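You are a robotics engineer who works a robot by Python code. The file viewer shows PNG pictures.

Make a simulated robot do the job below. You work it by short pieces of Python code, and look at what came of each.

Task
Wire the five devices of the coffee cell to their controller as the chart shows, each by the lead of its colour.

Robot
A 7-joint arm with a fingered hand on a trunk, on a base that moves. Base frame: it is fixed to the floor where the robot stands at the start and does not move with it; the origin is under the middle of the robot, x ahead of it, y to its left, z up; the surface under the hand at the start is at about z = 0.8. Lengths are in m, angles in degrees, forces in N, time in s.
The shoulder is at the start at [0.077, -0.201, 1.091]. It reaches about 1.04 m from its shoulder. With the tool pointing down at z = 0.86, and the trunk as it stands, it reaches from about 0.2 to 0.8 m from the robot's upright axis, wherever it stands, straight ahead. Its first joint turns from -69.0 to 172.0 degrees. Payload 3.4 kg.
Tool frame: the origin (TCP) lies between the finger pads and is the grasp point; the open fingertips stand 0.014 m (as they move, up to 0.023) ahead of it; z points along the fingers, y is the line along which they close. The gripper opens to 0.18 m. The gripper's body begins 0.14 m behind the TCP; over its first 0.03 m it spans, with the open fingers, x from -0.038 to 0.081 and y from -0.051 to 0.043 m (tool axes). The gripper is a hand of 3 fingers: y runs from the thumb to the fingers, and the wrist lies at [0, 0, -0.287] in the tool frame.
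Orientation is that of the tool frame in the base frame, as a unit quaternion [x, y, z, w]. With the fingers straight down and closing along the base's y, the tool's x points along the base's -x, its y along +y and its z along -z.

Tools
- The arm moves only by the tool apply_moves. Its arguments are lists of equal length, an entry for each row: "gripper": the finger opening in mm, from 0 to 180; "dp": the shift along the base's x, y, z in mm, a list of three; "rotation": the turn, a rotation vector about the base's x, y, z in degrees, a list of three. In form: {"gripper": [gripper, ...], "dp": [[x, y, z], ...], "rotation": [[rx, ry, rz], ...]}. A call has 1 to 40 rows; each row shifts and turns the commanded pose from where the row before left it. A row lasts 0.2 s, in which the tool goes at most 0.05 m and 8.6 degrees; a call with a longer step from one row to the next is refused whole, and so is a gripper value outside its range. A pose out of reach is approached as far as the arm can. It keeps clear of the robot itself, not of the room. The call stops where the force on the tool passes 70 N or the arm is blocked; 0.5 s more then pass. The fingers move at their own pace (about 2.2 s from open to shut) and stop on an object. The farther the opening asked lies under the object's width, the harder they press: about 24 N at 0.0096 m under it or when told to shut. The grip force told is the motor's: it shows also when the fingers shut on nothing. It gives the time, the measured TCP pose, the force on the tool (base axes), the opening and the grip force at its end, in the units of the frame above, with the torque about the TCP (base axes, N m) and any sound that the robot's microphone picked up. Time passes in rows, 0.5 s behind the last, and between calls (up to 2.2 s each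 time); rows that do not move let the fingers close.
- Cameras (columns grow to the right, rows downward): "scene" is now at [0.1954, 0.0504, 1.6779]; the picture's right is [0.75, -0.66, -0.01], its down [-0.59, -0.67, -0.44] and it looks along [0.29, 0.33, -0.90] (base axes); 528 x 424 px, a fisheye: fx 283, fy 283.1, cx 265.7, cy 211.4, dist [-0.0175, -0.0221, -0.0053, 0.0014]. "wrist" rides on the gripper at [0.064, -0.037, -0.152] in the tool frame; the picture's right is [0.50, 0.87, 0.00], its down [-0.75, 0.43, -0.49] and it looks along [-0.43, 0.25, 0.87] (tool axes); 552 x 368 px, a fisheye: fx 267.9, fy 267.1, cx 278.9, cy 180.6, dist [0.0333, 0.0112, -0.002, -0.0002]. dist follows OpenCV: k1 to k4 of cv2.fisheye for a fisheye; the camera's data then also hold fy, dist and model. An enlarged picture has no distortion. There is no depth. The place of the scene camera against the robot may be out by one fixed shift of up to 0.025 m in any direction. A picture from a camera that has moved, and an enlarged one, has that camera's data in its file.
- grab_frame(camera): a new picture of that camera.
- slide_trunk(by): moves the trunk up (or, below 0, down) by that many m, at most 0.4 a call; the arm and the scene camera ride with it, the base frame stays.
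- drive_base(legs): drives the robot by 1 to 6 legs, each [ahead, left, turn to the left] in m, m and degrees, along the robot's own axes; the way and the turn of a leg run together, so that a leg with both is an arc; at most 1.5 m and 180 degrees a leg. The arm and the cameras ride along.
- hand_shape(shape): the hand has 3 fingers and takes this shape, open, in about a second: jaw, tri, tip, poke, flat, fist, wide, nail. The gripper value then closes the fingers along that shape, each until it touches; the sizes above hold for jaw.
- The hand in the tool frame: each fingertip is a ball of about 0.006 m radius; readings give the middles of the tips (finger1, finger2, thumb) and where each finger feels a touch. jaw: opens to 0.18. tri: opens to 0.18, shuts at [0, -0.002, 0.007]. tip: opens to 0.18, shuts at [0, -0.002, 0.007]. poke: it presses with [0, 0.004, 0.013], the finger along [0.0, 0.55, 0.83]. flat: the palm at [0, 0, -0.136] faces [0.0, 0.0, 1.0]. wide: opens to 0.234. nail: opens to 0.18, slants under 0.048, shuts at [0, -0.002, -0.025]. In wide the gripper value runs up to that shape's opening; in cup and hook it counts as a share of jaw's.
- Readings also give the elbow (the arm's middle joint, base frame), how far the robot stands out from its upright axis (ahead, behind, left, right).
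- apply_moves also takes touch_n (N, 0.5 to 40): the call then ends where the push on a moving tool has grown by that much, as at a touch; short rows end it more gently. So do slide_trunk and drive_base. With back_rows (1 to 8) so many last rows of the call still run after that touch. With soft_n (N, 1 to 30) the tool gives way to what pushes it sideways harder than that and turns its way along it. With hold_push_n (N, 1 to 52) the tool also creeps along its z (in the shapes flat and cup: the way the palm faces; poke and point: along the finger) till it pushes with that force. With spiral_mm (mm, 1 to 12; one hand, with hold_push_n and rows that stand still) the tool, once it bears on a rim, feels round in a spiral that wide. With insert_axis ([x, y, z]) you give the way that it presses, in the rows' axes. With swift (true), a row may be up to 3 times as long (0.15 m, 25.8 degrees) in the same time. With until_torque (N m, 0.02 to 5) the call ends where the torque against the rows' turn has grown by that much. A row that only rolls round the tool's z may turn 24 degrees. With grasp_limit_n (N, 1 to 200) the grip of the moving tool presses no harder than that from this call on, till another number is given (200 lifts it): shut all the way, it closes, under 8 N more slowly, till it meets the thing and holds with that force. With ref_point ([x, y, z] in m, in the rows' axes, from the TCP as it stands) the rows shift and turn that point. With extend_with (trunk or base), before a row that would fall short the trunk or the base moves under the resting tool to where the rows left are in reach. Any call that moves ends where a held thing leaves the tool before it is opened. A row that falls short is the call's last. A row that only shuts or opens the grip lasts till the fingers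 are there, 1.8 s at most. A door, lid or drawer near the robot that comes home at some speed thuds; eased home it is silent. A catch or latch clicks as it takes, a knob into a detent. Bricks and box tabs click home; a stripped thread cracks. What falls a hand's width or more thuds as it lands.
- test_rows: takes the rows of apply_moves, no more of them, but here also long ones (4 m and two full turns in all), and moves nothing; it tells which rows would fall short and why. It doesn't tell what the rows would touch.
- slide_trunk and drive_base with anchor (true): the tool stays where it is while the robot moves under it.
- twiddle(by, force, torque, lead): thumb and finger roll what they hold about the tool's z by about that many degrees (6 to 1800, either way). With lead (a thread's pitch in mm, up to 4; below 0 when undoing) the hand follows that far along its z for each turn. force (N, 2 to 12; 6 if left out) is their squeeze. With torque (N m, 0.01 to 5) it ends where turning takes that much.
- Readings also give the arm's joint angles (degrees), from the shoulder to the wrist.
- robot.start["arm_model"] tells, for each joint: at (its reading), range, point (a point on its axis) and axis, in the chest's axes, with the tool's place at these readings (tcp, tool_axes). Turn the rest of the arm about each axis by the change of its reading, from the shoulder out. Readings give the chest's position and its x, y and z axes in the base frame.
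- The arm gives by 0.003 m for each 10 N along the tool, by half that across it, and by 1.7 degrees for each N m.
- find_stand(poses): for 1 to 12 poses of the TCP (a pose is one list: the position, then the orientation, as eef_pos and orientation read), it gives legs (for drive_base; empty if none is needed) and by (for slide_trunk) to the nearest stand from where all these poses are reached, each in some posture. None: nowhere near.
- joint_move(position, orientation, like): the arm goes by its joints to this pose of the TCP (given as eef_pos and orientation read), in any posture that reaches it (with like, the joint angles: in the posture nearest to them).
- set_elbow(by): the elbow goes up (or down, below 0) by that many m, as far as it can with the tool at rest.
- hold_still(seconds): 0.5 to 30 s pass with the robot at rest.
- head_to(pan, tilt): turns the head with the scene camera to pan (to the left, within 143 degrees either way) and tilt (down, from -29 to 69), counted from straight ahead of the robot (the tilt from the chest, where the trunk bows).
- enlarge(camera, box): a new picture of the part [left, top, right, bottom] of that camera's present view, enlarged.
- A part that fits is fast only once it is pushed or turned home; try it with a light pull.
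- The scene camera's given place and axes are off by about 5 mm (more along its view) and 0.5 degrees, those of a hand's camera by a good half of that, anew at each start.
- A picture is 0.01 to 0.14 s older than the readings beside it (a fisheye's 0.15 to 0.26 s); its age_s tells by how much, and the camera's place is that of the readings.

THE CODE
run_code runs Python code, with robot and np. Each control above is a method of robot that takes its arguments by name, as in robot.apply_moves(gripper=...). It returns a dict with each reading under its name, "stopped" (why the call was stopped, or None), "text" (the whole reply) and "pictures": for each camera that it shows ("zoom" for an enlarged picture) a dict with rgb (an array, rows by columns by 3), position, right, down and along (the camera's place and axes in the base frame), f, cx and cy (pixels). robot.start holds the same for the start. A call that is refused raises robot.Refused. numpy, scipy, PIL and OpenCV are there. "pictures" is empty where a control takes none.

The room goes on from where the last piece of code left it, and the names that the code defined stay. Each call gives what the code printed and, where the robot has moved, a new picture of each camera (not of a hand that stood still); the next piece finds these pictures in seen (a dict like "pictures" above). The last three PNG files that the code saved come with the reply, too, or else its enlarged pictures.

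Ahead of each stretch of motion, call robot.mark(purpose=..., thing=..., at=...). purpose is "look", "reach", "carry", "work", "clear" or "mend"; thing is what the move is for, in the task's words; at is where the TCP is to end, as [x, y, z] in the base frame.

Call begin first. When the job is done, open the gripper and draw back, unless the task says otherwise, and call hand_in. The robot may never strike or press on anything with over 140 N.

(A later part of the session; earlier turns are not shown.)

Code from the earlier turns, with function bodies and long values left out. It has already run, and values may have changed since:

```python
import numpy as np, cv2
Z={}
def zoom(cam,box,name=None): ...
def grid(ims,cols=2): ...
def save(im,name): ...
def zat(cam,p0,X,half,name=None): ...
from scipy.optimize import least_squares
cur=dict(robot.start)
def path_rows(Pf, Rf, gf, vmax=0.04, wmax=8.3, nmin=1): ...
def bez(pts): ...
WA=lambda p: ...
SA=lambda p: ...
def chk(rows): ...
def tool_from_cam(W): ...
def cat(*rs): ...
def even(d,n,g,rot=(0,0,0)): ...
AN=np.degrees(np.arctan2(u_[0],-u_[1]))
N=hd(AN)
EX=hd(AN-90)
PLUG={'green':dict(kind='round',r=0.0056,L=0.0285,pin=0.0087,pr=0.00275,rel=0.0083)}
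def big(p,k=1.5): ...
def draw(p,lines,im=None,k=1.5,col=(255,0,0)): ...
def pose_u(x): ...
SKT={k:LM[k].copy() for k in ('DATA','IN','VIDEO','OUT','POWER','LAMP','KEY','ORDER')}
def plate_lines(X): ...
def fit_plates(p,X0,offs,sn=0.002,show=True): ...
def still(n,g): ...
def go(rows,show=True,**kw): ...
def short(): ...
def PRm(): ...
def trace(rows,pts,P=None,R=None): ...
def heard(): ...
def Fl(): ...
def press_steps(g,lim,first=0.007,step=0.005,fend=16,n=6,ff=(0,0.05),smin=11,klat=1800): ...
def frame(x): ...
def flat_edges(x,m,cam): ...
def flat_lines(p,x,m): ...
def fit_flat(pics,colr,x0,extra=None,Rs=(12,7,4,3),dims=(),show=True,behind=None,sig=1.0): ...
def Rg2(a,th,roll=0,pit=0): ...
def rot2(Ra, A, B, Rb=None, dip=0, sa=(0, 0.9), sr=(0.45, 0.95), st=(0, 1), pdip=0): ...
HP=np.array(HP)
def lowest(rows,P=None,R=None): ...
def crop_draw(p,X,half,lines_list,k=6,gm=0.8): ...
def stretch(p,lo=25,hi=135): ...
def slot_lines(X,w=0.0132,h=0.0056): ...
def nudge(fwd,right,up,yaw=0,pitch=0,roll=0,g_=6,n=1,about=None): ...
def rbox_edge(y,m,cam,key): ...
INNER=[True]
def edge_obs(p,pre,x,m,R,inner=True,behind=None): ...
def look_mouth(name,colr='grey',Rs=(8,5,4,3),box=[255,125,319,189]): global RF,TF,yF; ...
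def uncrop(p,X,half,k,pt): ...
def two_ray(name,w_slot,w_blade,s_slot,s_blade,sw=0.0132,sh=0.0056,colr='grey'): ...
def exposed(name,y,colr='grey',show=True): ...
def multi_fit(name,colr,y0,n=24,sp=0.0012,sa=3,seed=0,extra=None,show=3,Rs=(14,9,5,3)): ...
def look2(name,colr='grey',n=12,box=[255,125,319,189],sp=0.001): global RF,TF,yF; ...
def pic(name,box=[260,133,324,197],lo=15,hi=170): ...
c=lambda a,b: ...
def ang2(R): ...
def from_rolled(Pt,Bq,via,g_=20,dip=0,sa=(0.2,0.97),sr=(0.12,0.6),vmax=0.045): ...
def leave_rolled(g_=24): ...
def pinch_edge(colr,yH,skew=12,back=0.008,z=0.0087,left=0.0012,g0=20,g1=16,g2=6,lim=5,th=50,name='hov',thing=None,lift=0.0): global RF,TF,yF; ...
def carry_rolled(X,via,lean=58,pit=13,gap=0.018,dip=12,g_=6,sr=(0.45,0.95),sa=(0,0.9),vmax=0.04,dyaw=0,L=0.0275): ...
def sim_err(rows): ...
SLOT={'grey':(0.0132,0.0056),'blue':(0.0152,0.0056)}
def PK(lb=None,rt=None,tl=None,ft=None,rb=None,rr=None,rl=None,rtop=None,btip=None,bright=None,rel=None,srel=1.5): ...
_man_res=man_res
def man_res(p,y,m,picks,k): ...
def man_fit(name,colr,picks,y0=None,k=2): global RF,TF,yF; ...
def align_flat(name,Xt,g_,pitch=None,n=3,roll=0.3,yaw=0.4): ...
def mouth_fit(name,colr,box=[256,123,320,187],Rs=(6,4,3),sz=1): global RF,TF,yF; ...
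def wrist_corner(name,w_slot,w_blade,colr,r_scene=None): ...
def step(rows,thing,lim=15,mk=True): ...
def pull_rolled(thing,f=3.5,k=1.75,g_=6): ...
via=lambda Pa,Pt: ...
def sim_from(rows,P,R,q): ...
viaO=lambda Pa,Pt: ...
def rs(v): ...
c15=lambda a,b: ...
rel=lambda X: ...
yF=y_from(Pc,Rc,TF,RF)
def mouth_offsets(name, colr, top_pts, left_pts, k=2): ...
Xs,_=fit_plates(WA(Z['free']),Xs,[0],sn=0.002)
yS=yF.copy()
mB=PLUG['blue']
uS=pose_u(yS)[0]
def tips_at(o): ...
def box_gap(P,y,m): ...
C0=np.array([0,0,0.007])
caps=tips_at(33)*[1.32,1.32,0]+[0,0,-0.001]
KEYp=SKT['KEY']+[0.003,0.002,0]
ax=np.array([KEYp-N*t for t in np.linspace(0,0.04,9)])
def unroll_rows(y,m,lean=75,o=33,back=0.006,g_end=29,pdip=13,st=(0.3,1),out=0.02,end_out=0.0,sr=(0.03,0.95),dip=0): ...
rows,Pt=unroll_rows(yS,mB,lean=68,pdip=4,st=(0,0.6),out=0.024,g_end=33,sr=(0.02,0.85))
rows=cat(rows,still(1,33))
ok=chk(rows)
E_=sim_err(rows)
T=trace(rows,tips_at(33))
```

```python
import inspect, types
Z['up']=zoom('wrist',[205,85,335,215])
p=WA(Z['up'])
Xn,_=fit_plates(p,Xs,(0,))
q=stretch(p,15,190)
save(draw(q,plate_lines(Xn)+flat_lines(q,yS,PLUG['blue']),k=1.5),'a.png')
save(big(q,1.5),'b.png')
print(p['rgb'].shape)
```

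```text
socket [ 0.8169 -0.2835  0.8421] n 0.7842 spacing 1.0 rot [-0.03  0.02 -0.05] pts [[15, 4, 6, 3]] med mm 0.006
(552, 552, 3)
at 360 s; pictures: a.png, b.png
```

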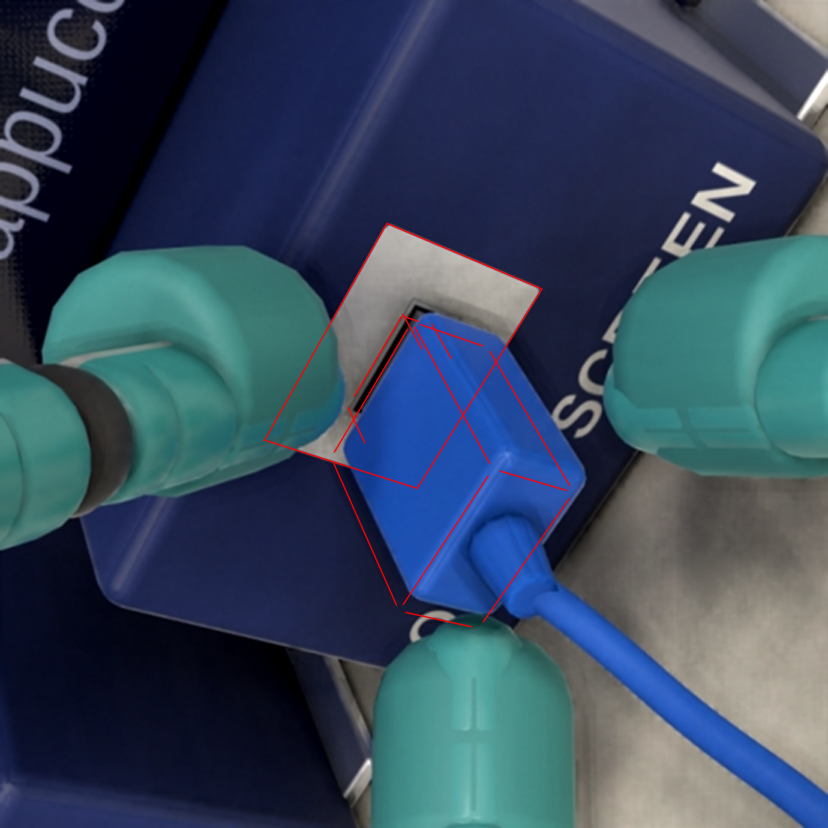

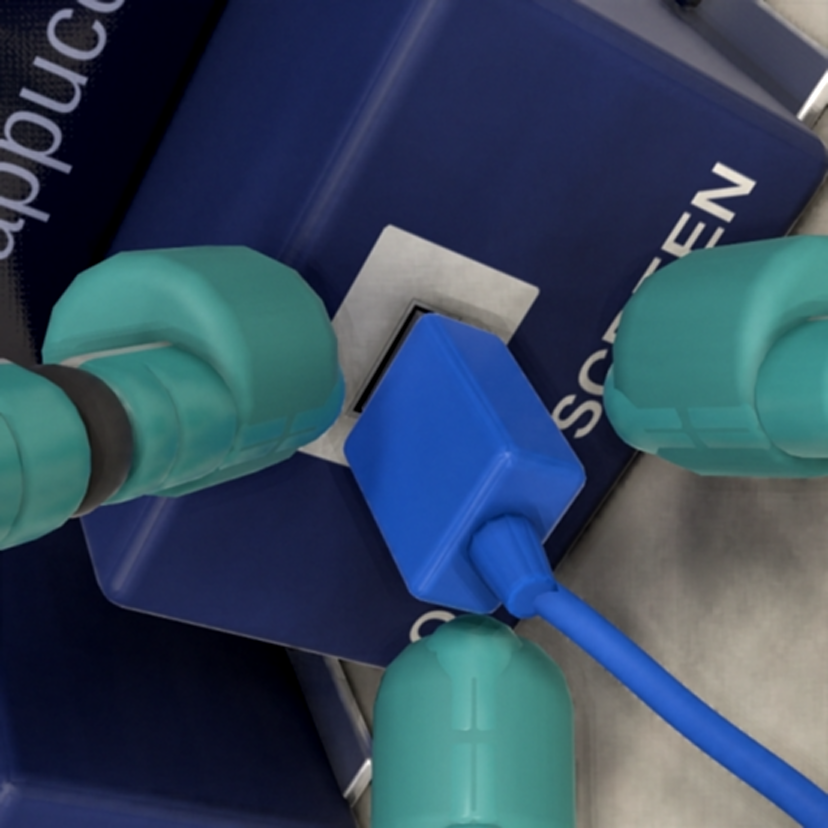

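```python
m=PLUG['blue']
def ex_slot(v,u):
    # where the plug's axis crosses the panel
    t=((Xn-v[:3])@N)/(u@N);c_=v[:3]+u*t-Xn
    return [c_@EX/0.0004,c_[2]/0.0005,(t+0.003)/0.001,v[5]/2,v[4]/3]
y0=yS.copy();y0[:3]+=Xn-Xs
INNER[0]=True
yU=multi_fit('up','blue',y0,n=12,sp=0.0007,sa=2,extra=ex_slot)
yU,ims,sc=fit_flat([p],'blue',yU,ex_slot,Rs=(4,3))
save(ims[0],'a.png')
u,s_,up=frame(yU);Pc,Rc=tool_from_cam(Z['up'])
rear=yU[:3]-u*(m['pin']+m['L'])
T=Pc+Rc.apply(np.array(cur['fingertips']))
print('tips rel. rear centre fwd,right,up',np.round(np.stack([(T-rear)@u,-(T-rear)@s_,(T-rear)@up],-1)*1000,1))
c0=Pc+Rc.apply(C0);print('C0',np.round([(c0-rear)@u*1000,-(c0-rear)@s_*1000,(c0-rear)@up*1000],1))
print('gap',np.round((box_gap(T,yU,m)-0.006)*1000,1), 'tip depth',(yU[:3]-Xn)@N)
print(Rc.apply([1,0,0]),Rc.apply([0,1,0]),Rc.apply([0,0,1]))
```

```text
155 [ 0.8196 -0.2834  0.842   4.6516  0.4627 -0.4325]
148 [ 0.8196 -0.2834  0.842   4.809   0.3757 -0.2927]
147 [ 0.8196 -0.2833  0.842   4.8962  0.3927 -0.2144]
flat fit [ 0.8196 -0.2834  0.842   4.6512  0.4622 -0.6407] 
 sd [0.0004 0.0002 0.0002 0.3613 0.2814 0.555 ] n [177] score 158 extra [ 0.2 -0.3  0.3 -0.3  0.2]
tips rel. rear centre fwd,right,up [[  6.1  16.8 -13.4]
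 [  4.6 -22.3 -11.8]
 [ 18.9  -2.4  19.7]]
C0 [ 9.8 -2.3 -1.6]
gap [4.3 7.7 8.1] tip depth 0.002700371548720437
[ 0.1081 -0.9941  0.0008] [-0.3798 -0.042  -0.9241] [ 0.9187  0.0996 -0.3821]
at 360 s; pictures: a.png
```

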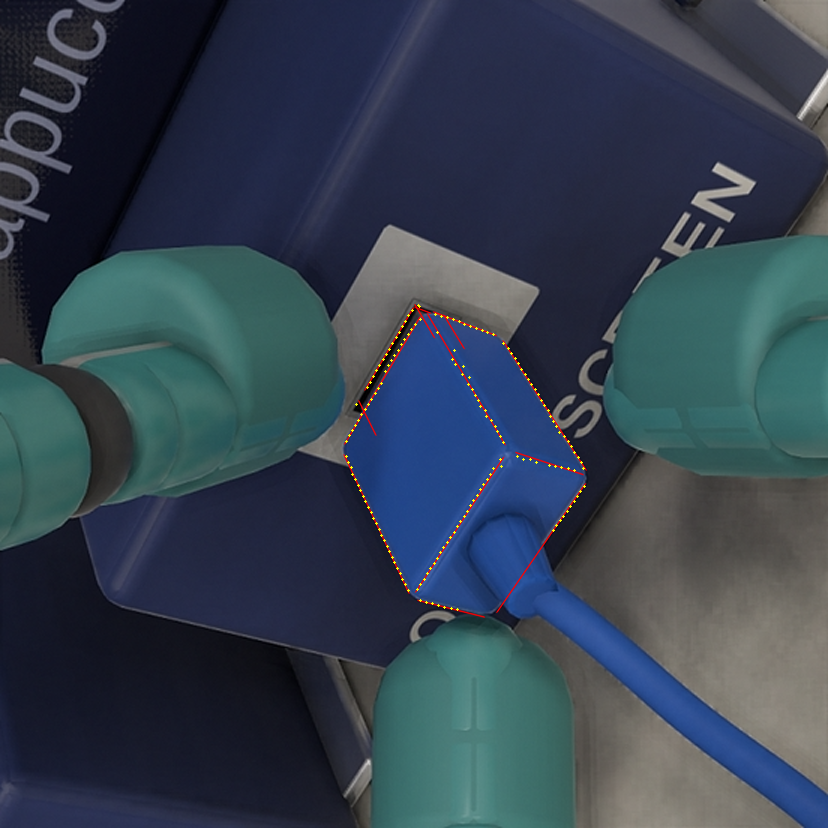

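```python
d=EX*0.0024+np.array([0,0,0.0002])
robot.mark(purpose="reach",thing="blue plug in the ORDER SCREEN socket",at=list(PRm()[0]+d))
go(cat(even(d,1,28),still(1,22),still(1,8),still(3,8)),False,grasp_limit_n=3);short();print(np.round(Fl(),1))
def chk_up(name,y0,Xh):
    Z[name]=zoom('wrist',[205,85,335,215]);p=WA(Z[name]);m=PLUG['blue']
    Xq,_=fit_plates(p,Xh,(0,),sn=0.0005)
    def ex_slot(v,u):
        t=((Xq-v[:3])@N)/(u@N);c_=v[:3]+u*t-Xq
        return [c_@EX/0.0005,c_[2]/0.0006,v[5]/3,v[4]/5]
    y=np.array(y0);y[:3]+=Xq-Xh
    y=multi_fit(name,'blue',y,n=6,sp=0.0007,sa=2,extra=ex_slot,show=2)
    y,ims,sc=fit_flat([p],'blue',y,ex_slot,Rs=(4,3));save(draw(p,plate_lines(Xq),im=ims[0]),'a.png')
    u,s_,up=frame(y);Pc,Rc=tool_from_cam(Z[name]);rear=y[:3]-u*(m['pin']+m['L']);T=Pc+Rc.apply(np.array(cur['fingertips']))
    print('tips rel. rear centre fwd,right,up',np.round(np.stack([(T-rear)@u,-(T-rear)@s_,(T-rear)@up],-1)*1000,1).tolist(),'gap',np.round((box_gap(T,y,m)-0.006)*1000,1),'depth',round((y[:3]-Xq)@N*1000,1))
    return y,Xq
yU2,Xq=chk_up('up2',yU,Xn)
```

```text
t 361.6 P [0.786, -0.2847, 0.8439] F [-0.2, 0.3, -0.1] open 0.0185 grip 3.3 tips [[14.0, 8.0, 7.6], [-15.2, 9.2, 7.0], [0.0, -11.8, 6.7]] ['mean force: [-0.09, 0.24, -0.01]', 'touch: [[0.0103, 0.0057, 0.0058], [-0.0111, 0.0059, 0.0057], [0.0008, -0.0078, 0.008]]'] 
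[-0.1 -0.2 -0. ]
socket [ 0.817  -0.2821  0.8414] n 0.7844 spacing 1.0 rot [-0.1   0.04 -0.02] pts [[15, 0, 4, 4]] med mm 0.008
91 [ 0.82   -0.2819  0.8411  6.4659 -2.4166  1.2763]
87 [ 0.8192 -0.2817  0.8416  8.6464 -2.7527  2.8056]
flat fit [ 0.8196 -0.282   0.8412  6.7332 -2.8731  0.6491] 
 sd [0.0006 0.0002 0.0003 0.4447 0.3953 0.6607] n [100] score 95 extra [ 0.3 -0.1  0.2 -0.6]
tips rel. rear centre fwd,right,up [[8.5, 12.7, -9.6], [7.7, -16.5, -10.8], [14.4, -1.5, 9.2]] gap [-1.2  2.3 -2.3] depth 2.6
at 362 s; pictures: scene, wrist, a.png
```

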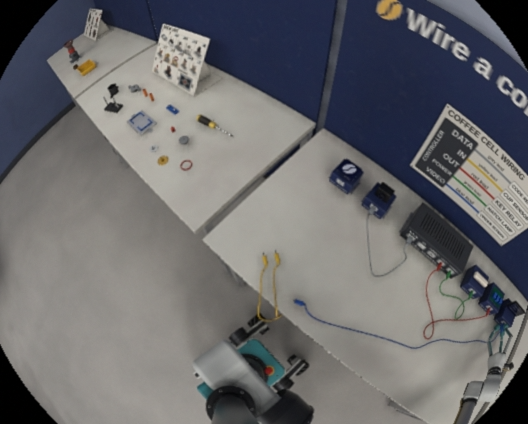

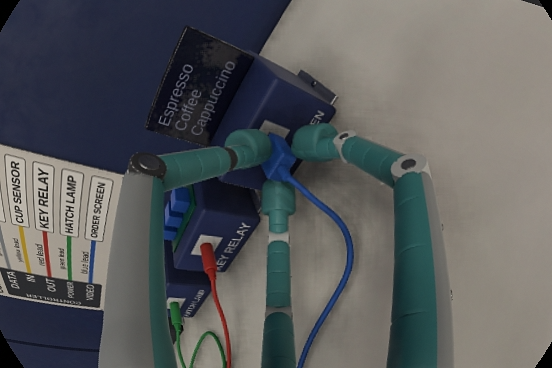

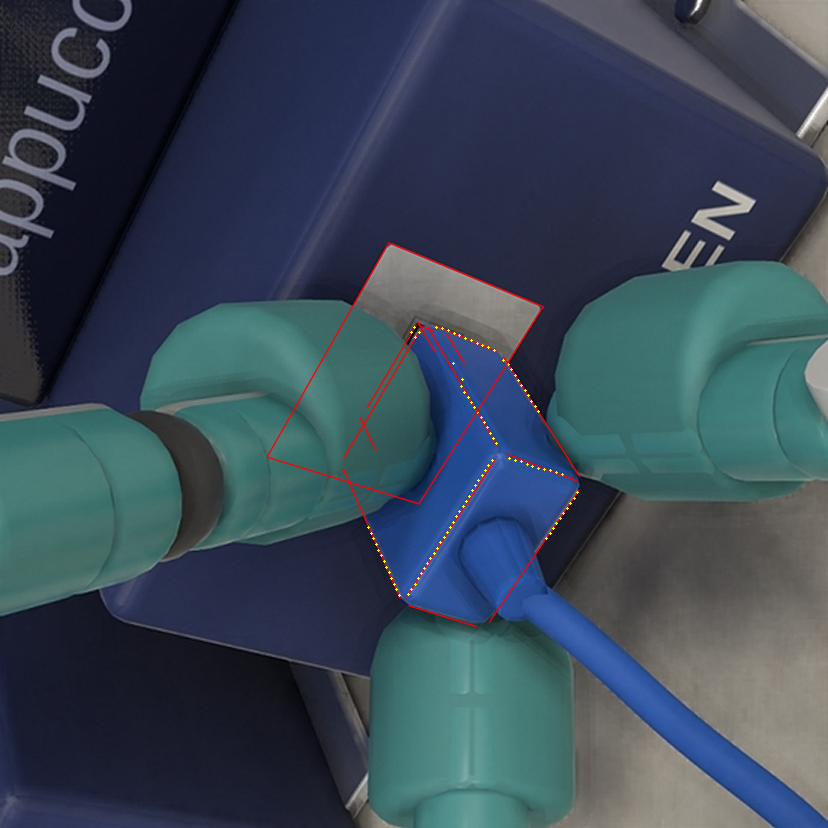

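```python
thing="blue plug into the ORDER SCREEN socket"
step(cat(nudge(4,0,-1.2,g_=6,n=2,about=C0),still(2,6)),thing,lim=15)
yU3,Xq=chk_up('up3',yU2,Xq)
```

```text
t 363.0 P [0.7896, -0.2868, 0.8427] F [-3.1, -0.8, 0.8] open 0.0162 grip 15.1 tips [[8.9, 4.4, 4.5], [-5.7, 9.2, 4.8], [1.0, -8.9, 5.7]] ['mean force: [-3.15, -0.66, 1.85]', 'touch: [[0.0087, 0.0052, 0.0065], [-0.0067, 0.0084, 0.0052], [-0.0002, -0.006, 0.006]]'] 
moved [ 2.5  2.7 -1.1] F fwd,right,up [-3.2  0.3  1.8] []
socket [ 0.8171 -0.2831  0.8396] n 0.7844 spacing 1.0 rot [0.01 0.   0.  ] pts [[15, 0, 3, 0]] med mm 0.005
66 [ 0.8184 -0.2832  0.84    8.2374 -1.9537  2.1745]
65 [ 0.8184 -0.2832  0.84    8.1988 -2.0298  2.1938]
flat fit [ 0.8185 -0.2832  0.84    8.1351 -1.9103  2.1914] 
 sd [0.0009 0.0004 0.0004 0.5891 0.9213 0.6909] n [68] score 66 extra [ 0.5  0.7  0.7 -0.4]
tips rel. rear centre fwd,right,up [[9.2, 8.9, -4.1], [8.4, -5.5, -9.3], [15.3, 0.7, 7.6]] gap [-6.  -2.2 -4. ] depth 1.4
at 363 s; pictures: scene, wrist, a.png
```

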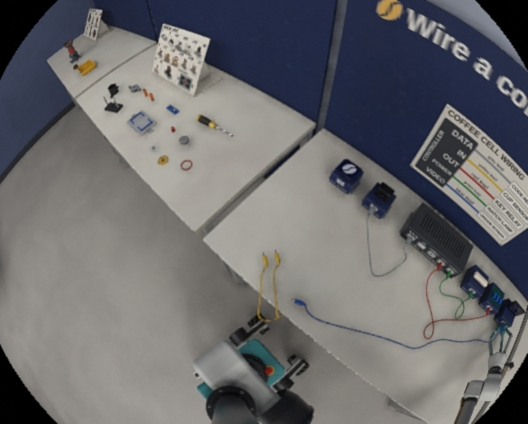

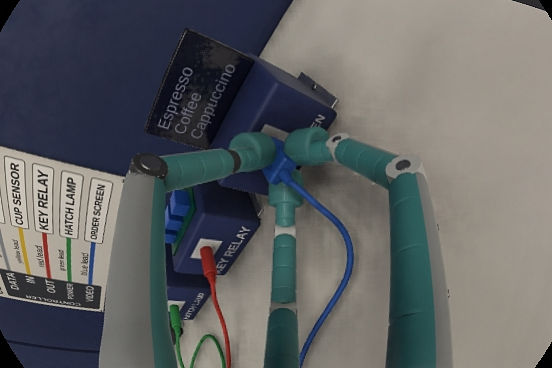

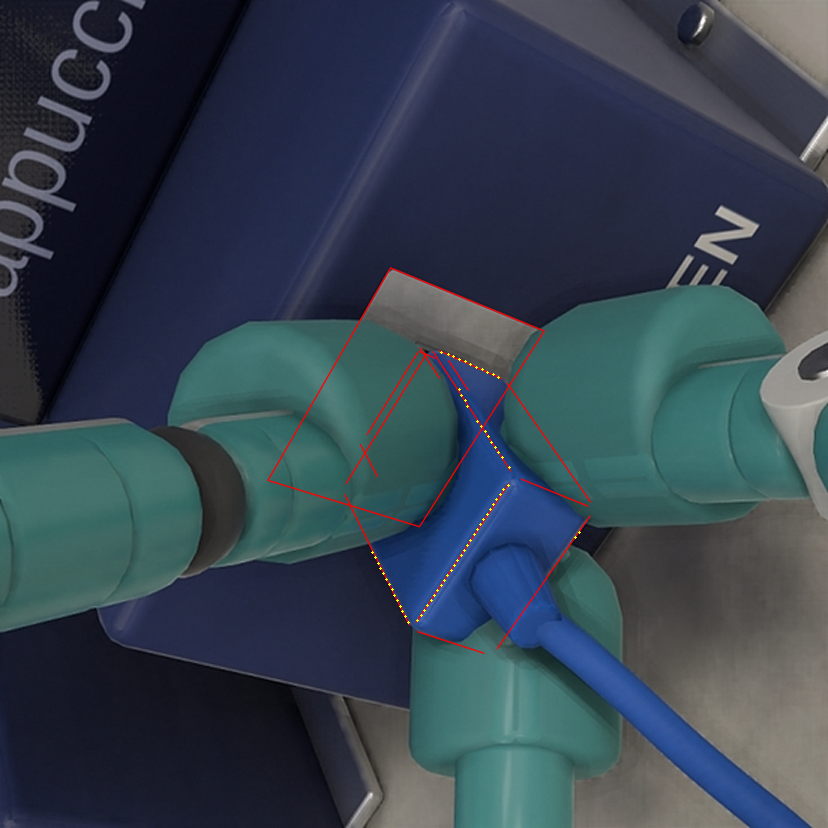

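```python
robot.mark(purpose="work",thing=thing,at=list(PRm()[0]+N*0.012))
r=press_steps(6,13,first=0.004,step=0.003,fend=17,n=2,smin=10)
print(r)
yU4,Xq=chk_up('up4',yU3,Xq)
```

```text
step [4.  0.1 0.7] F [-9.1 -0.1  1.9] travel 1.1 grip 12.7 tips [[8.4, 4.6, 4.3], [-6.9, 7.8, 5.4], [0.4, -10.5, 5.1]] [] 
step [ 3.  -0.1  1.2] F [-12.5   0.4   1.1] travel 2.3 grip 12.7 tips [[8.1, 3.8, 4.3], [-6.9, 7.8, 5.4], [-0.8, -8.8, 4.8]] [] 
none
socket [ 0.8169 -0.2816  0.8419] n 0.7844 spacing 1.0 rot [-0.08 -0.03  0.  ] pts [[14, 0, 2, 0]] med mm 0.008
69 [ 0.8194 -0.2814  0.8419  8.1046 -3.0922  2.4042]
63 [ 0.8209 -0.281   0.8429  6.9969  1.4092  2.2463]
flat fit [ 0.8194 -0.2814  0.8419  8.1226 -3.1441  2.5072] 
 sd [0.0009 0.0004 0.0004 0.502  0.8727 0.7149] n [73] score 69 extra [ 0.3  0.2  0.8 -0.6]
tips rel. rear centre fwd,right,up [[10.5, 9.4, -3.9], [10.8, -5.4, -8.7], [15.5, 0.2, 7.4]] gap [-6.  -2.9 -4.1] depth 2.5
at 365 s; pictures: scene, wrist, a.png
```

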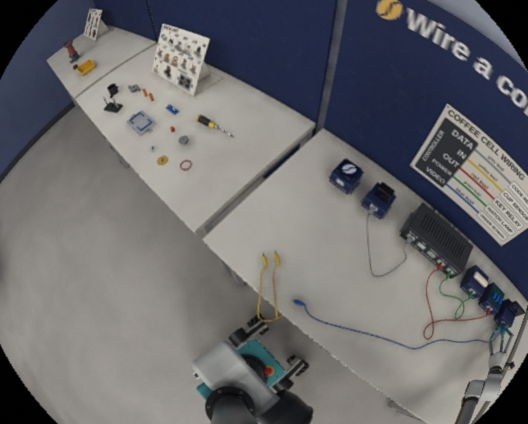

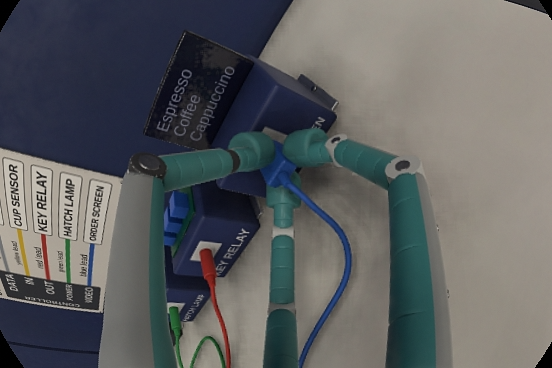

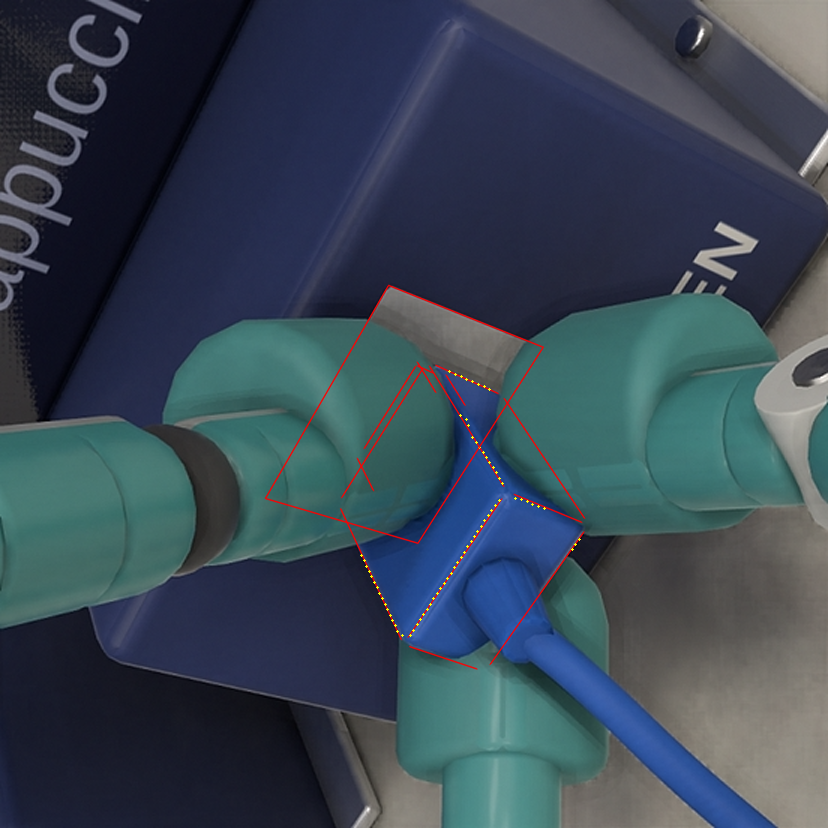

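```python
step(cat(nudge(2,-1.2,-1.8,yaw=-1.5,pitch=2,roll=-2.5,g_=6,n=2,about=C0),still(2,6)),thing,lim=13)
yU5,Xq=chk_up('up5',yU4,Xq)
```

```text
t 365.6 P [0.7944, -0.2866, 0.8429] F [-13.4, -2.9, 1.2] open 0.0166 grip 13.4 tips [[8.1, 3.8, 4.3], [-6.9, 7.9, 5.8], [-0.8, -8.8, 4.8]] ['mean force: [-14.34, -3.28, 2.66]', 'touch: [[0.0064, 0.0043, 0.0047], [-0.0072, 0.0063, 0.0048], [0.0005, -0.0058, 0.0057]]'] 
moved [ 2.  -0.8 -1.2] F fwd,right,up [-14.6   1.8   2.7] []
socket [ 0.817  -0.2821  0.8405] n 0.7844 spacing 1.0 rot [0.01 0.   0.  ] pts [[12, 0, 1, 0]] med mm 0.005
71 [ 0.8193 -0.2819  0.8408  7.1991 -2.8883  2.3439]
63 [ 0.8179 -0.2822  0.8413  8.6144 -3.6224  3.0927]
flat fit [ 0.8195 -0.2819  0.8407  7.0093 -2.6947  2.3068] 
 sd [0.0009 0.0004 0.0004 0.4607 0.9142 0.7352] n [74] score 70 extra [ 0.2  0.6  0.8 -0.5]
tips rel. rear centre fwd,right,up [[12.1, 10.3, -3.3], [12.9, -4.3, -8.9], [16.8, 0.6, 7.7]] gap [-5.8 -2.6 -3.8] depth 2.5
at 366 s; pictures: scene, wrist, a.png
```

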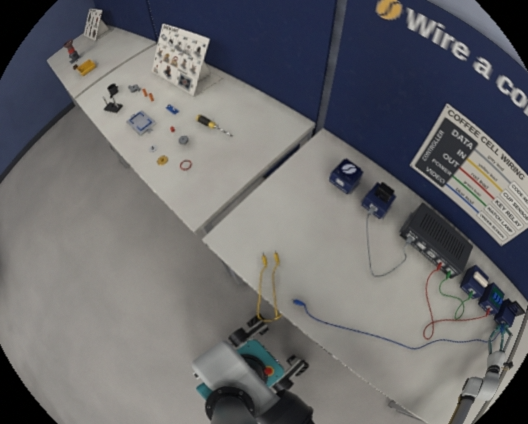

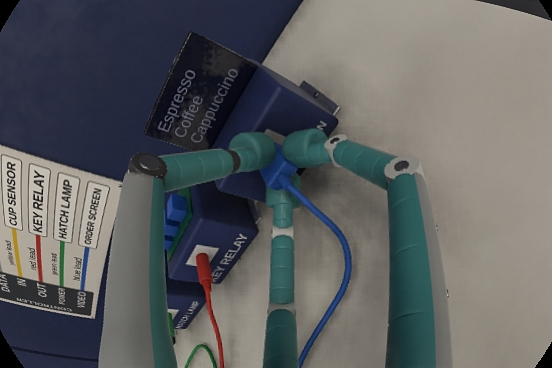

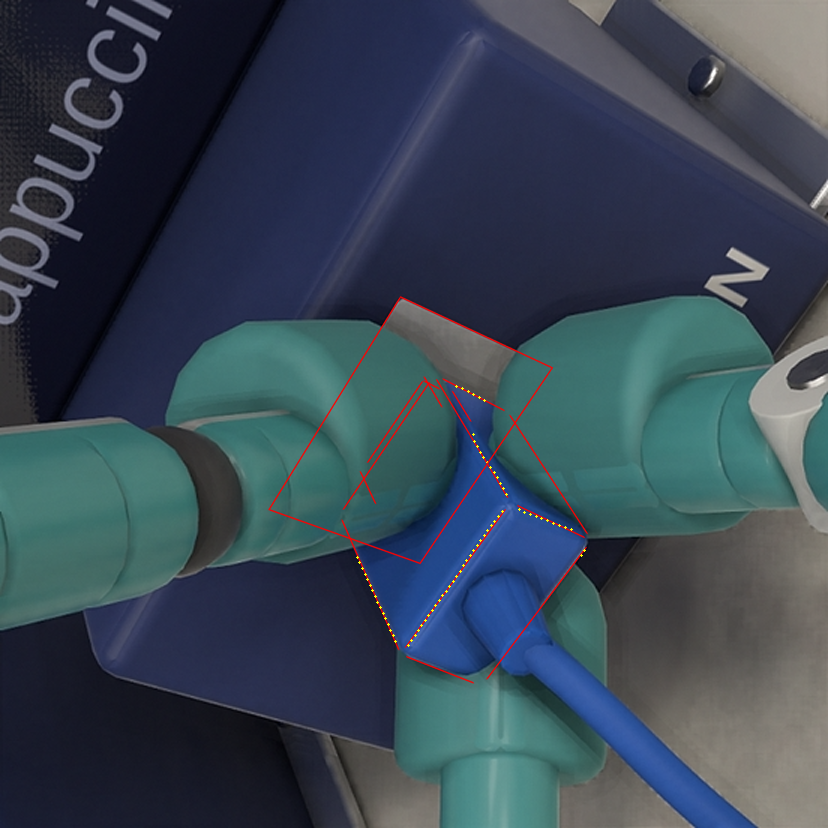

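```python
print(cur['text'])
r=robot.grab_frame(camera='wrist');print({k:v for k,v in r.items() if k not in('pictures','text')})
print(r['text'][:600])
```

```text
clock: 365.6
eef_pos: [0.7944, -0.2866, 0.8429]
orientation: [0.612, -0.548, 0.401, -0.405]
ft_force: [-13.4, -2.9, 1.2]
mean force: [-14.34, -3.28, 2.66]
moment: [-0.04, -0.02, 0.08]
opening: 0.0166
grasp_force: 13.4
shape: tip
fingertips: [[0.0081, 0.0038, 0.0043], [-0.0069, 0.0079, 0.0058], [-0.0008, -0.0088, 0.0048]]
touch: [[0.0064, 0.0043, 0.0047], [-0.0072, 0.0063, 0.0048], [0.0005, -0.0058, 0.0057]]
joint angles: [60.8, 77.4, -67.8, 83.4, 49.2, -3.0, -148.2]
elbow: [0.1708, -0.2459, 1.0275]
joints allow a turn about the tool's z of: [360.0, -110.0]
trunk travel left (down, up): [-0.202, 0.34]
robot x, y, heading: [-0.0, 0.328, -0.3]
stands out: [0.813, 0.261, 0.252, 0.707]
chest position: [0.0588, 0.3202, 1.094]
chest axes: [[0.9813, -0.0015, -0.1923], [0.0029, 1.0, 0.0071], [0.1923, -0.0075, 0.9813]]
head pan, tilt: [48.8, 63.9]
{'stopped': None, 'taken': ''}
taken
at 366 s; pictures: none, as the robot has not moved
```

```python
m=PLUG['blue']
Pa,Ra=PRm()
# where the plug will hang once it is let go (as in picture 'up')
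yH=yU.copy();yH[:3]+=Xq-Xn
u,s_,up=frame(yH);rear=yH[:3]-u*(m['pin']+m['L'])
Rt=Rg2(AN,68)
print('turn',np.round(np.degrees((Rt*Ra.inv()).as_rotvec()),1))
mid8=tips_at(8)[:2].mean(0)
Pt=rear-u*0.0085+np.array([0,0,-0.0005])-Rt.apply(mid8)
print('target',Pt,'from',Pa, np.round([(Pt-Pa)@N*1000,(Pt-Pa)@EX*1000,(Pt-Pa)[2]*1000],1))
for o in (30,20,14,8):
    T=Pt+Rt.apply(tips_at(o));print(o,np.round(np.stack([(T-rear)@u,-(T-rear)@s_,(T-rear)@up],-1)*1000,1).tolist(),np.round((box_gap(T,yH,m)-0.006)*1000,1))
robot.mark(purpose="mend",thing="blue plug in the ORDER SCREEN socket: move the fingers behind it",at=list(Pt))
rv=np.degrees((Rt*Ra.inv()).as_rotvec())
go(cat(nudge(-7,0.8,1.2,g_=6,n=2,about=C0),still(2,6)),False,grasp_limit_n=13);short();print(np.round(Fl(),1))
```

```text
turn [2.5 1.7 1.2]
target [ 0.7705 -0.286   0.847 ] from [ 0.7938 -0.2867  0.8429] [-23.1  -3.    4.1]
30 [[-10.2, 18.4, -5.7], [-10.9, -18.5, -5.3], [1.8, 0.1, 24.3]] [ 7.2  7.8 12.8]
20 [[-9.3, 14.2, -3.4], [-9.9, -14.2, -3.1], [-0.1, 0.1, 19.8]] [4.2 4.7 8.2]
14 [[-8.8, 11.6, -2.0], [-9.3, -11.7, -1.7], [-1.2, 0.1, 17.1]] [3.  3.4 5.6]
8 [[-8.3, 9.1, -0.6], [-8.7, -9.1, -0.4], [-2.4, 0.0, 14.4]] [2.3 2.7 3.1]
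 t 366.4 P [0.793, -0.2876, 0.8417] F [-3.0, -2.4, 0.6] open 0.016 grip 12.9 tips [[7.7, 3.5, 4.8], [-7.7, 6.7, 5.2], [0.2, -9.7, 5.6]] ['mean force: [-3.51, -2.78, 0.71]', 'touch: [[0.0064, 0.0022, 0.0057], [-0.0085, 0.0057, 0.0047], [-0.0002, -0.0076, 0.0069]]'] 
[-3.8  2.4  0.7]
at 366 s; pictures: scene, wrist
```

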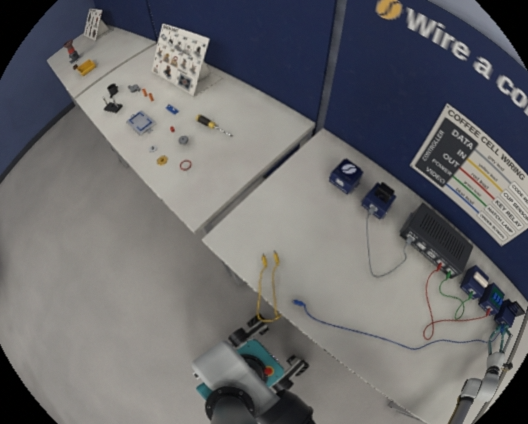

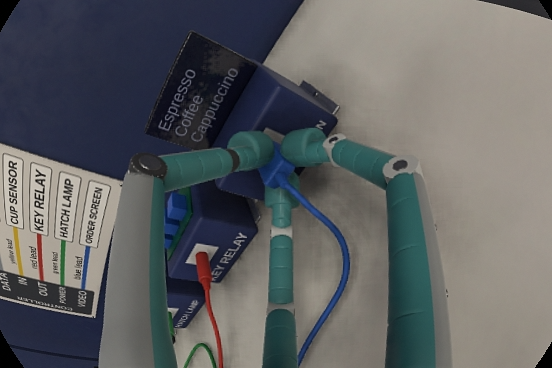

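```python
Pa,Ra=PRm();F=Fl();Pcmd=Pa-N*F[0]/1700-EX*F[1]/1800-np.array([0,0,F[2]/1800])
d=Pt-Pcmd;rv=np.degrees((Rt*Ra.inv()).as_rotvec());print(np.round([d@N*1000,d@EX*1000,d[2]*1000],1),rv)
dl=EX*(d@EX)
rows=cat(still(1,32),even(N*(d@N)*0.4+dl,1,32,rv*0.4),even(N*(d@N)*0.4+[0,0,d[2]*0.4],1,30,rv*0.4),even(N*(d@N)*0.2+[0,0,d[2]*0.6],1,22,rv*0.2))
go(rows,False);short()
yU6,Xq=chk_up('up6',yH,Xq)
```

```text
[-24.4  -1.7   5.4] [2.322  1.8316 1.1424]
 t 368.6 P [0.7689, -0.2861, 0.8485] F [-0.7, -0.9, 0.1] open 0.0223 grip 0.1 tips [[12.9, 6.6, 6.0], [-12.9, 8.5, 6.0], [0.1, -16.3, 7.0]] [] 
socket [ 0.8172 -0.2817  0.8415] n 0.7847 spacing 1.0 rot [-0.05  0.05 -0.03] pts [[15, 0, 7, 4]] med mm 0.008
91 [ 0.8209 -0.2807  0.8413  6.9993 -2.6874  1.6322]
91 [ 0.8208 -0.2808  0.8413  7.0637 -2.6965  1.678 ]
flat fit [ 0.8214 -0.2806  0.8409  6.5986 -2.7765  0.7355] 
 sd [0.0006 0.0002 0.0003 0.4505 0.3883 0.8118] n [104] score 94 extra [-1.2 -0.6  0.2 -0.6]
tips rel. rear centre fwd,right,up [[-11.9, 11.7, -2.8], [-12.2, -14.1, -4.8], [-3.3, -1.2, 18.4]] gap [6.  6.8 7.3] depth 4.3
at 369 s; pictures: scene, wrist, a.png
```

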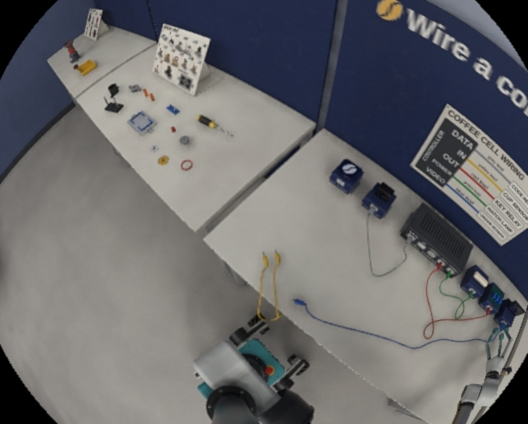

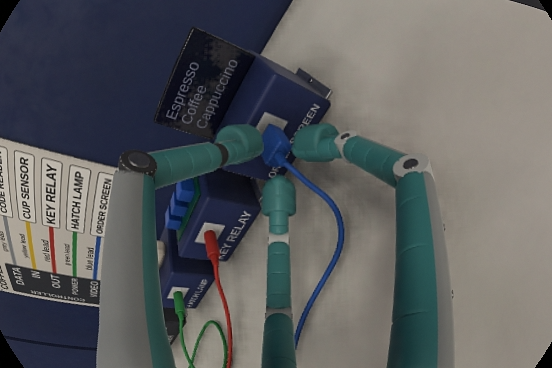

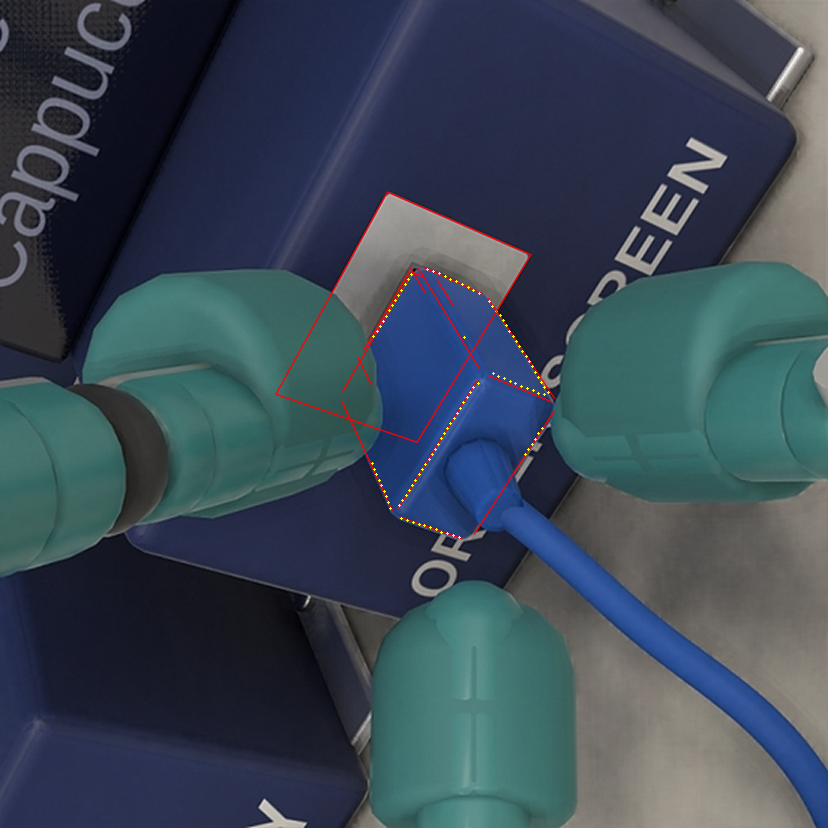

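```python
Z['up6b']=zoom('wrist',[250,112,314,176]);pw=WA(Z['up6b']);q=stretch(pw,15,170)
Xq2,_=fit_plates(WA(Z['up6']),Xq,(0,),sn=0.002)
save(grid([big(q,1.5),draw(q,flat_lines(q,yU6,m)+plate_lines(Xq)+slot_lines(Xq,*SLOT['blue']),k=1.5)]),'a.png')
p0=robot.grab_frame(camera='scene')['pictures']['scene'];Z['sup6']=zat('scene',p0,Xq-N*0.02,30);q=stretch(SA(Z['sup6']),20,170)
save(grid(crop_draw(q,Xq-N*0.012,60,[(flat_lines(q,yU6,m)+plate_lines(Xq),(255,0,0))],k=6,gm=1)),'c.png')
```

```text
socket [ 0.8175 -0.2816  0.8413] n 0.7849 spacing 1.0 rot [-0.04 -0.02 -0.02] pts [[15, 0, 7, 4]] med mm 0.006
at 369 s; pictures: a.png, c.png
```

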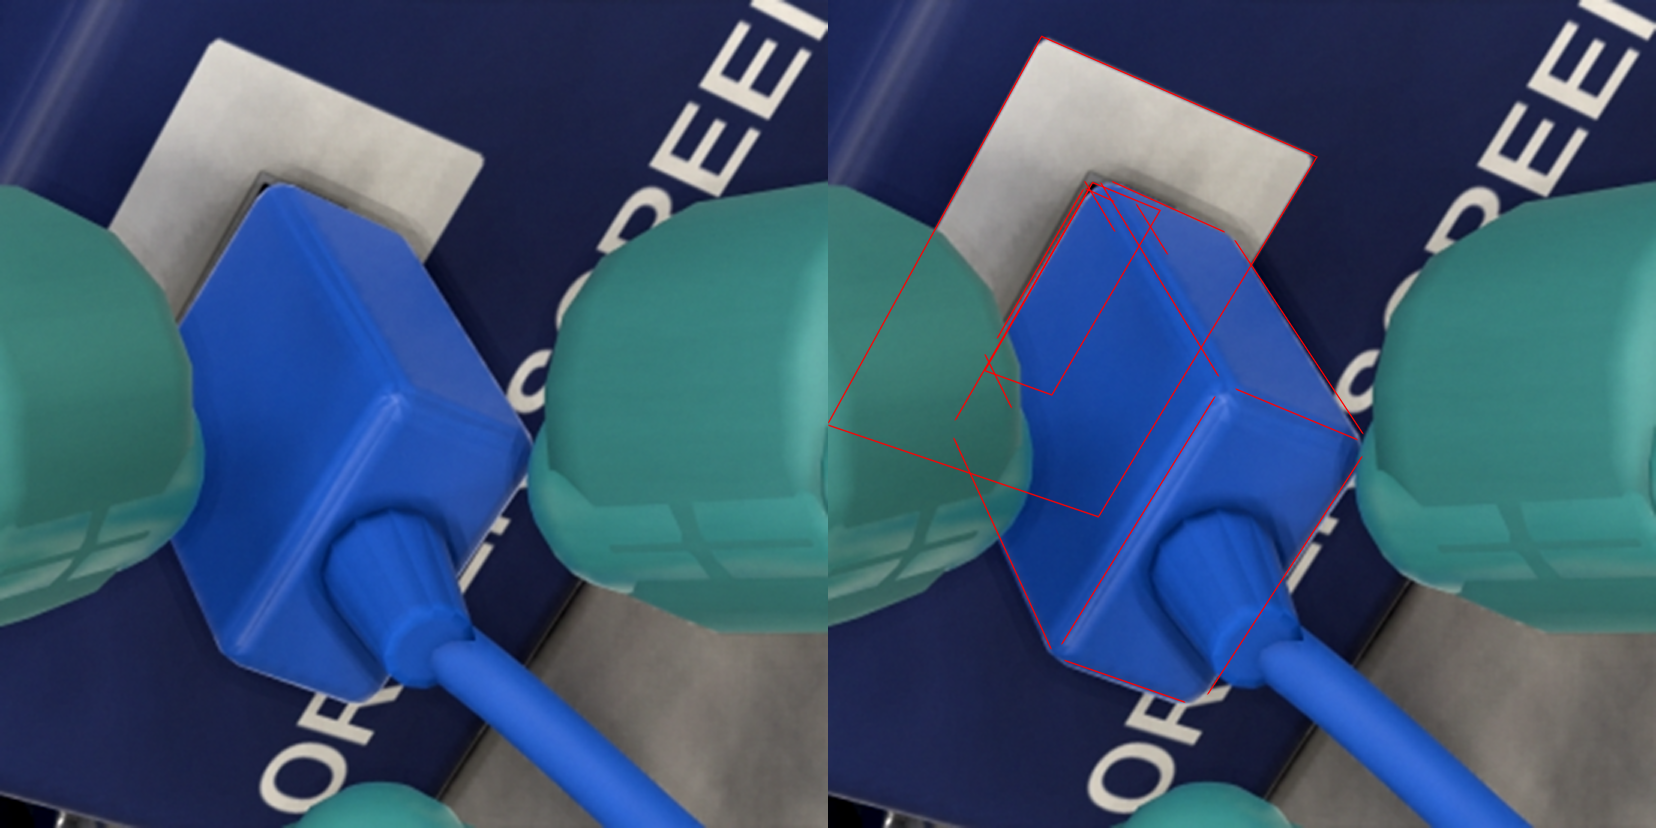

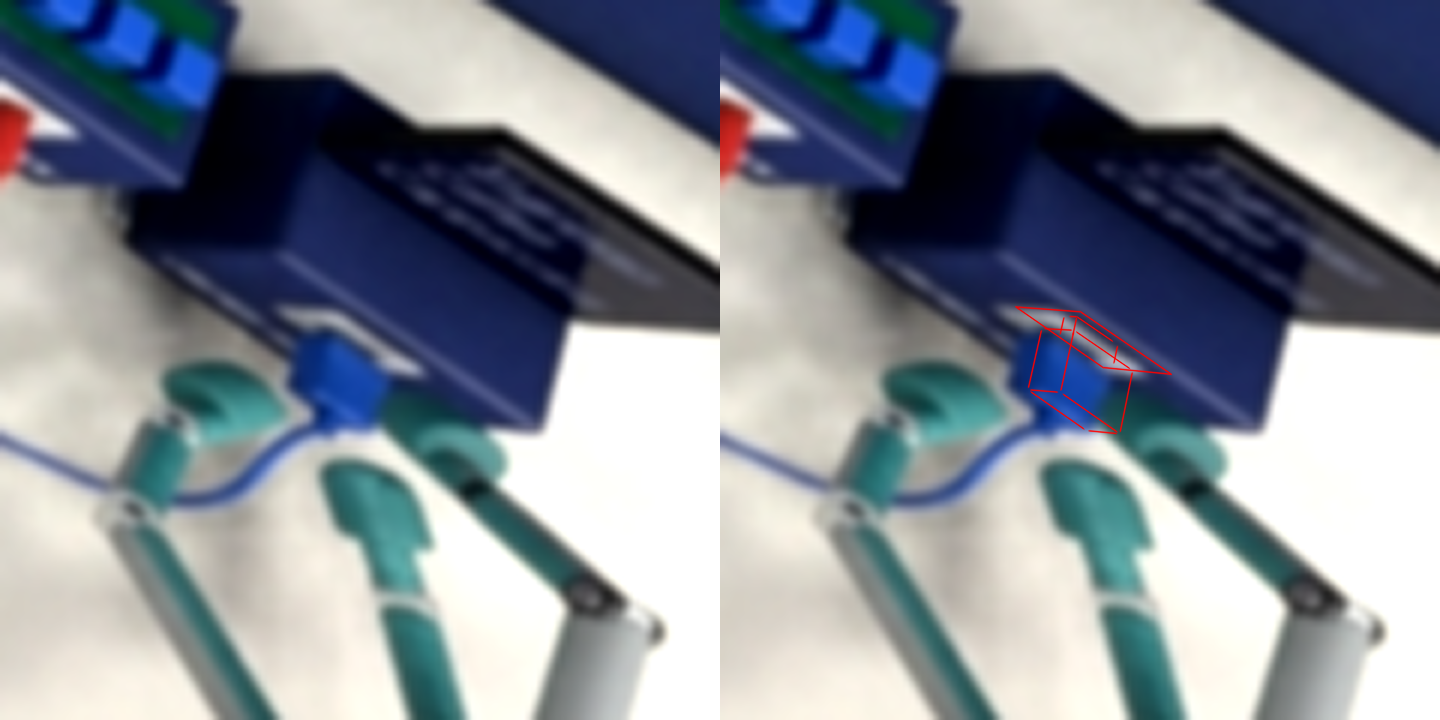

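```python
print([ (e[3],e[2]) for e in flat_edges(yU6,m,np.array(pw['position'])) if e[4]==0])
def silfit(pw,picks,Xq,y0,k=1.5,tie=1):
    sc=np.array([.001]*3+[1]*3)
    def res(v):
        y=y0+v*sc;u=pose_u(y)[0];t=((Xq-y[:3])@N)/(u@N);c_=y[:3]+u*t-Xq
        return np.r_[_man_res(pw,y,m,picks,k),tie*c_@EX/0.0004,tie*c_[2]/0.0004,y[5]/2]
    s=least_squares(res,np.zeros(6));y=y0+s.x*sc;print(np.round(y,4),'depth',round((y[:3]-Xq)@N*1000,1),np.round(s.fun,1),'sd',np.round(np.sqrt(np.diag(np.linalg.inv(s.jac.T@s.jac))),2));return y
picks=[((1,1,1),[(250,211),(185,316)],0.7),((2,1,-1),[(310,192),(390,228)],0.7),((0,-1,-1),[(430,270),(515,408)],0.7),((1,-1,-1),[(520,488),(470,562)],1.0),((2,-1,1),[(255,669),(345,699)],0.7),((0,1,1),[(180,560),(215,638)],0.7)]
y7=silfit(pw,picks,Xq,yU6)
save(draw(q:=stretch(pw,15,170),flat_lines(q,y7,m)+plate_lines(Xq)+slot_lines(Xq,*SLOT['blue']),k=1.5),'a.png')
```

```text
[((0, 1, 1), True), ((0, -1, 1), False), ((0, -1, -1), True), ((1, 1, 1), True), ((1, 1, -1), False), ((1, -1, -1), True), ((2, 1, -1), True), ((2, -1, 1), True), ((2, -1, -1), False)]
[ 0.8213 -0.281   0.8412  5.68   -2.2246  1.5304] depth 4.2 [-0.3  0.6 -1.4 -0.4  1.7 -0.8 -0.7 -0.9  0.1  2.1 -0.8 -0.8 -0.8 -0.4  0.8] sd [0.37 0.13 0.18 0.28 0.29 0.41]
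at 369 s; pictures: a.png
```

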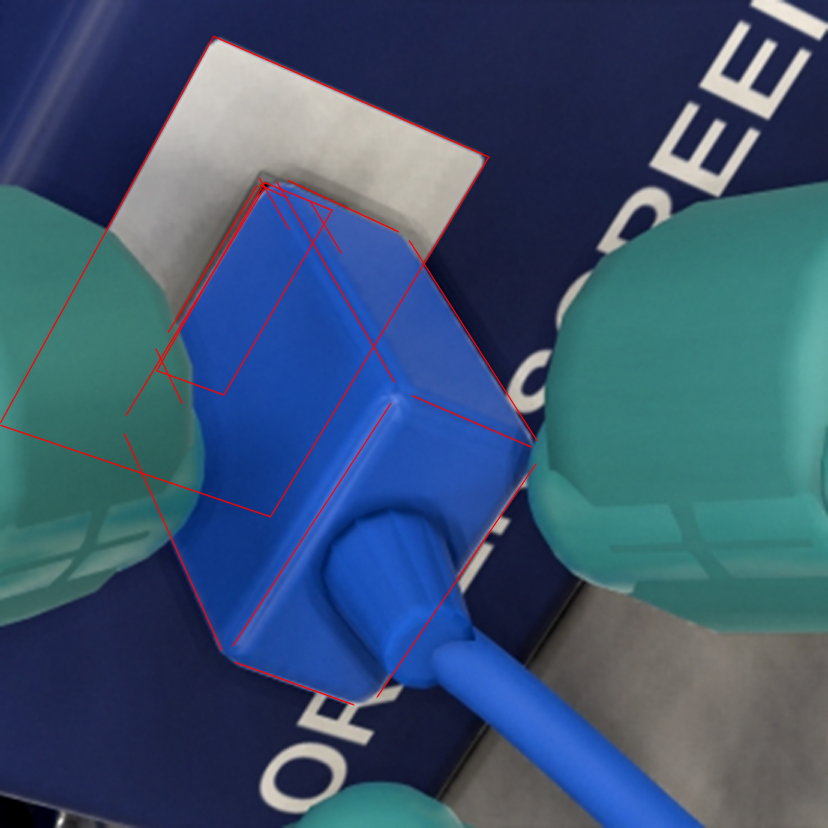

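```python
robot.mark(purpose="work",thing=thing,at=list(PRm()[0]+N*0.012))
go(cat(even(N*0.002+EX*0.0009+[0,0,0.0004],1,12),even(N*0.001,1,8),still(1,8),even(N*0.005,2,8),still(2,8)),False,grasp_limit_n=4);short();print(np.round(Fl(),1),cur['moment'],cur['joint angles'])
yU8,Xq=chk_up('up8',y7,Xq)
```

```text
t 370.6 P [0.7726, -0.287, 0.8482] F [-5.8, 0.6, 0.3] open 0.0092 grip 0.1 tips [[9.0, 4.3, 8.4], [-8.3, 6.9, 6.4], [-0.6, -10.0, 6.6]] ['mean force: [-5.91, -0.02, 0.23]', 'touch: [-, [-0.008, 0.0044, 0.0131], -]'] 
[-5.9 -0.6  0.2] [0.0, 0.05, 0.03] [85.5, 81.4, -98.2, 85.7, 51.6, 1.9, -143.0]
socket [ 0.8156 -0.2841  0.8402] n 0.7828 spacing 1.0 rot [-0.01 -0.08 -0.  ] pts [[15, 0, 7, 3]] med mm 0.005
64 [ 0.8179 -0.2834  0.8404 11.0499 -1.1059  1.1646]
64 [ 0.8179 -0.2834  0.8404 11.0495 -1.1067  1.1632]
flat fit [ 0.8178 -0.2834  0.8404 11.099  -1.1931  1.1496] 
 sd [0.0008 0.0003 0.0005 0.5374 0.3698 0.7047] n [76] score 65 extra [-0.4  0.3  0.4 -0.2]
tips rel. rear centre fwd,right,up [[-3.8, 5.0, -0.6], [-5.0, -12.5, -2.6], [0.5, -4.5, 13.3]] gap [-2.2 -0.4  1.7] depth 2.3
at 371 s; pictures: scene, wrist, a.png
```

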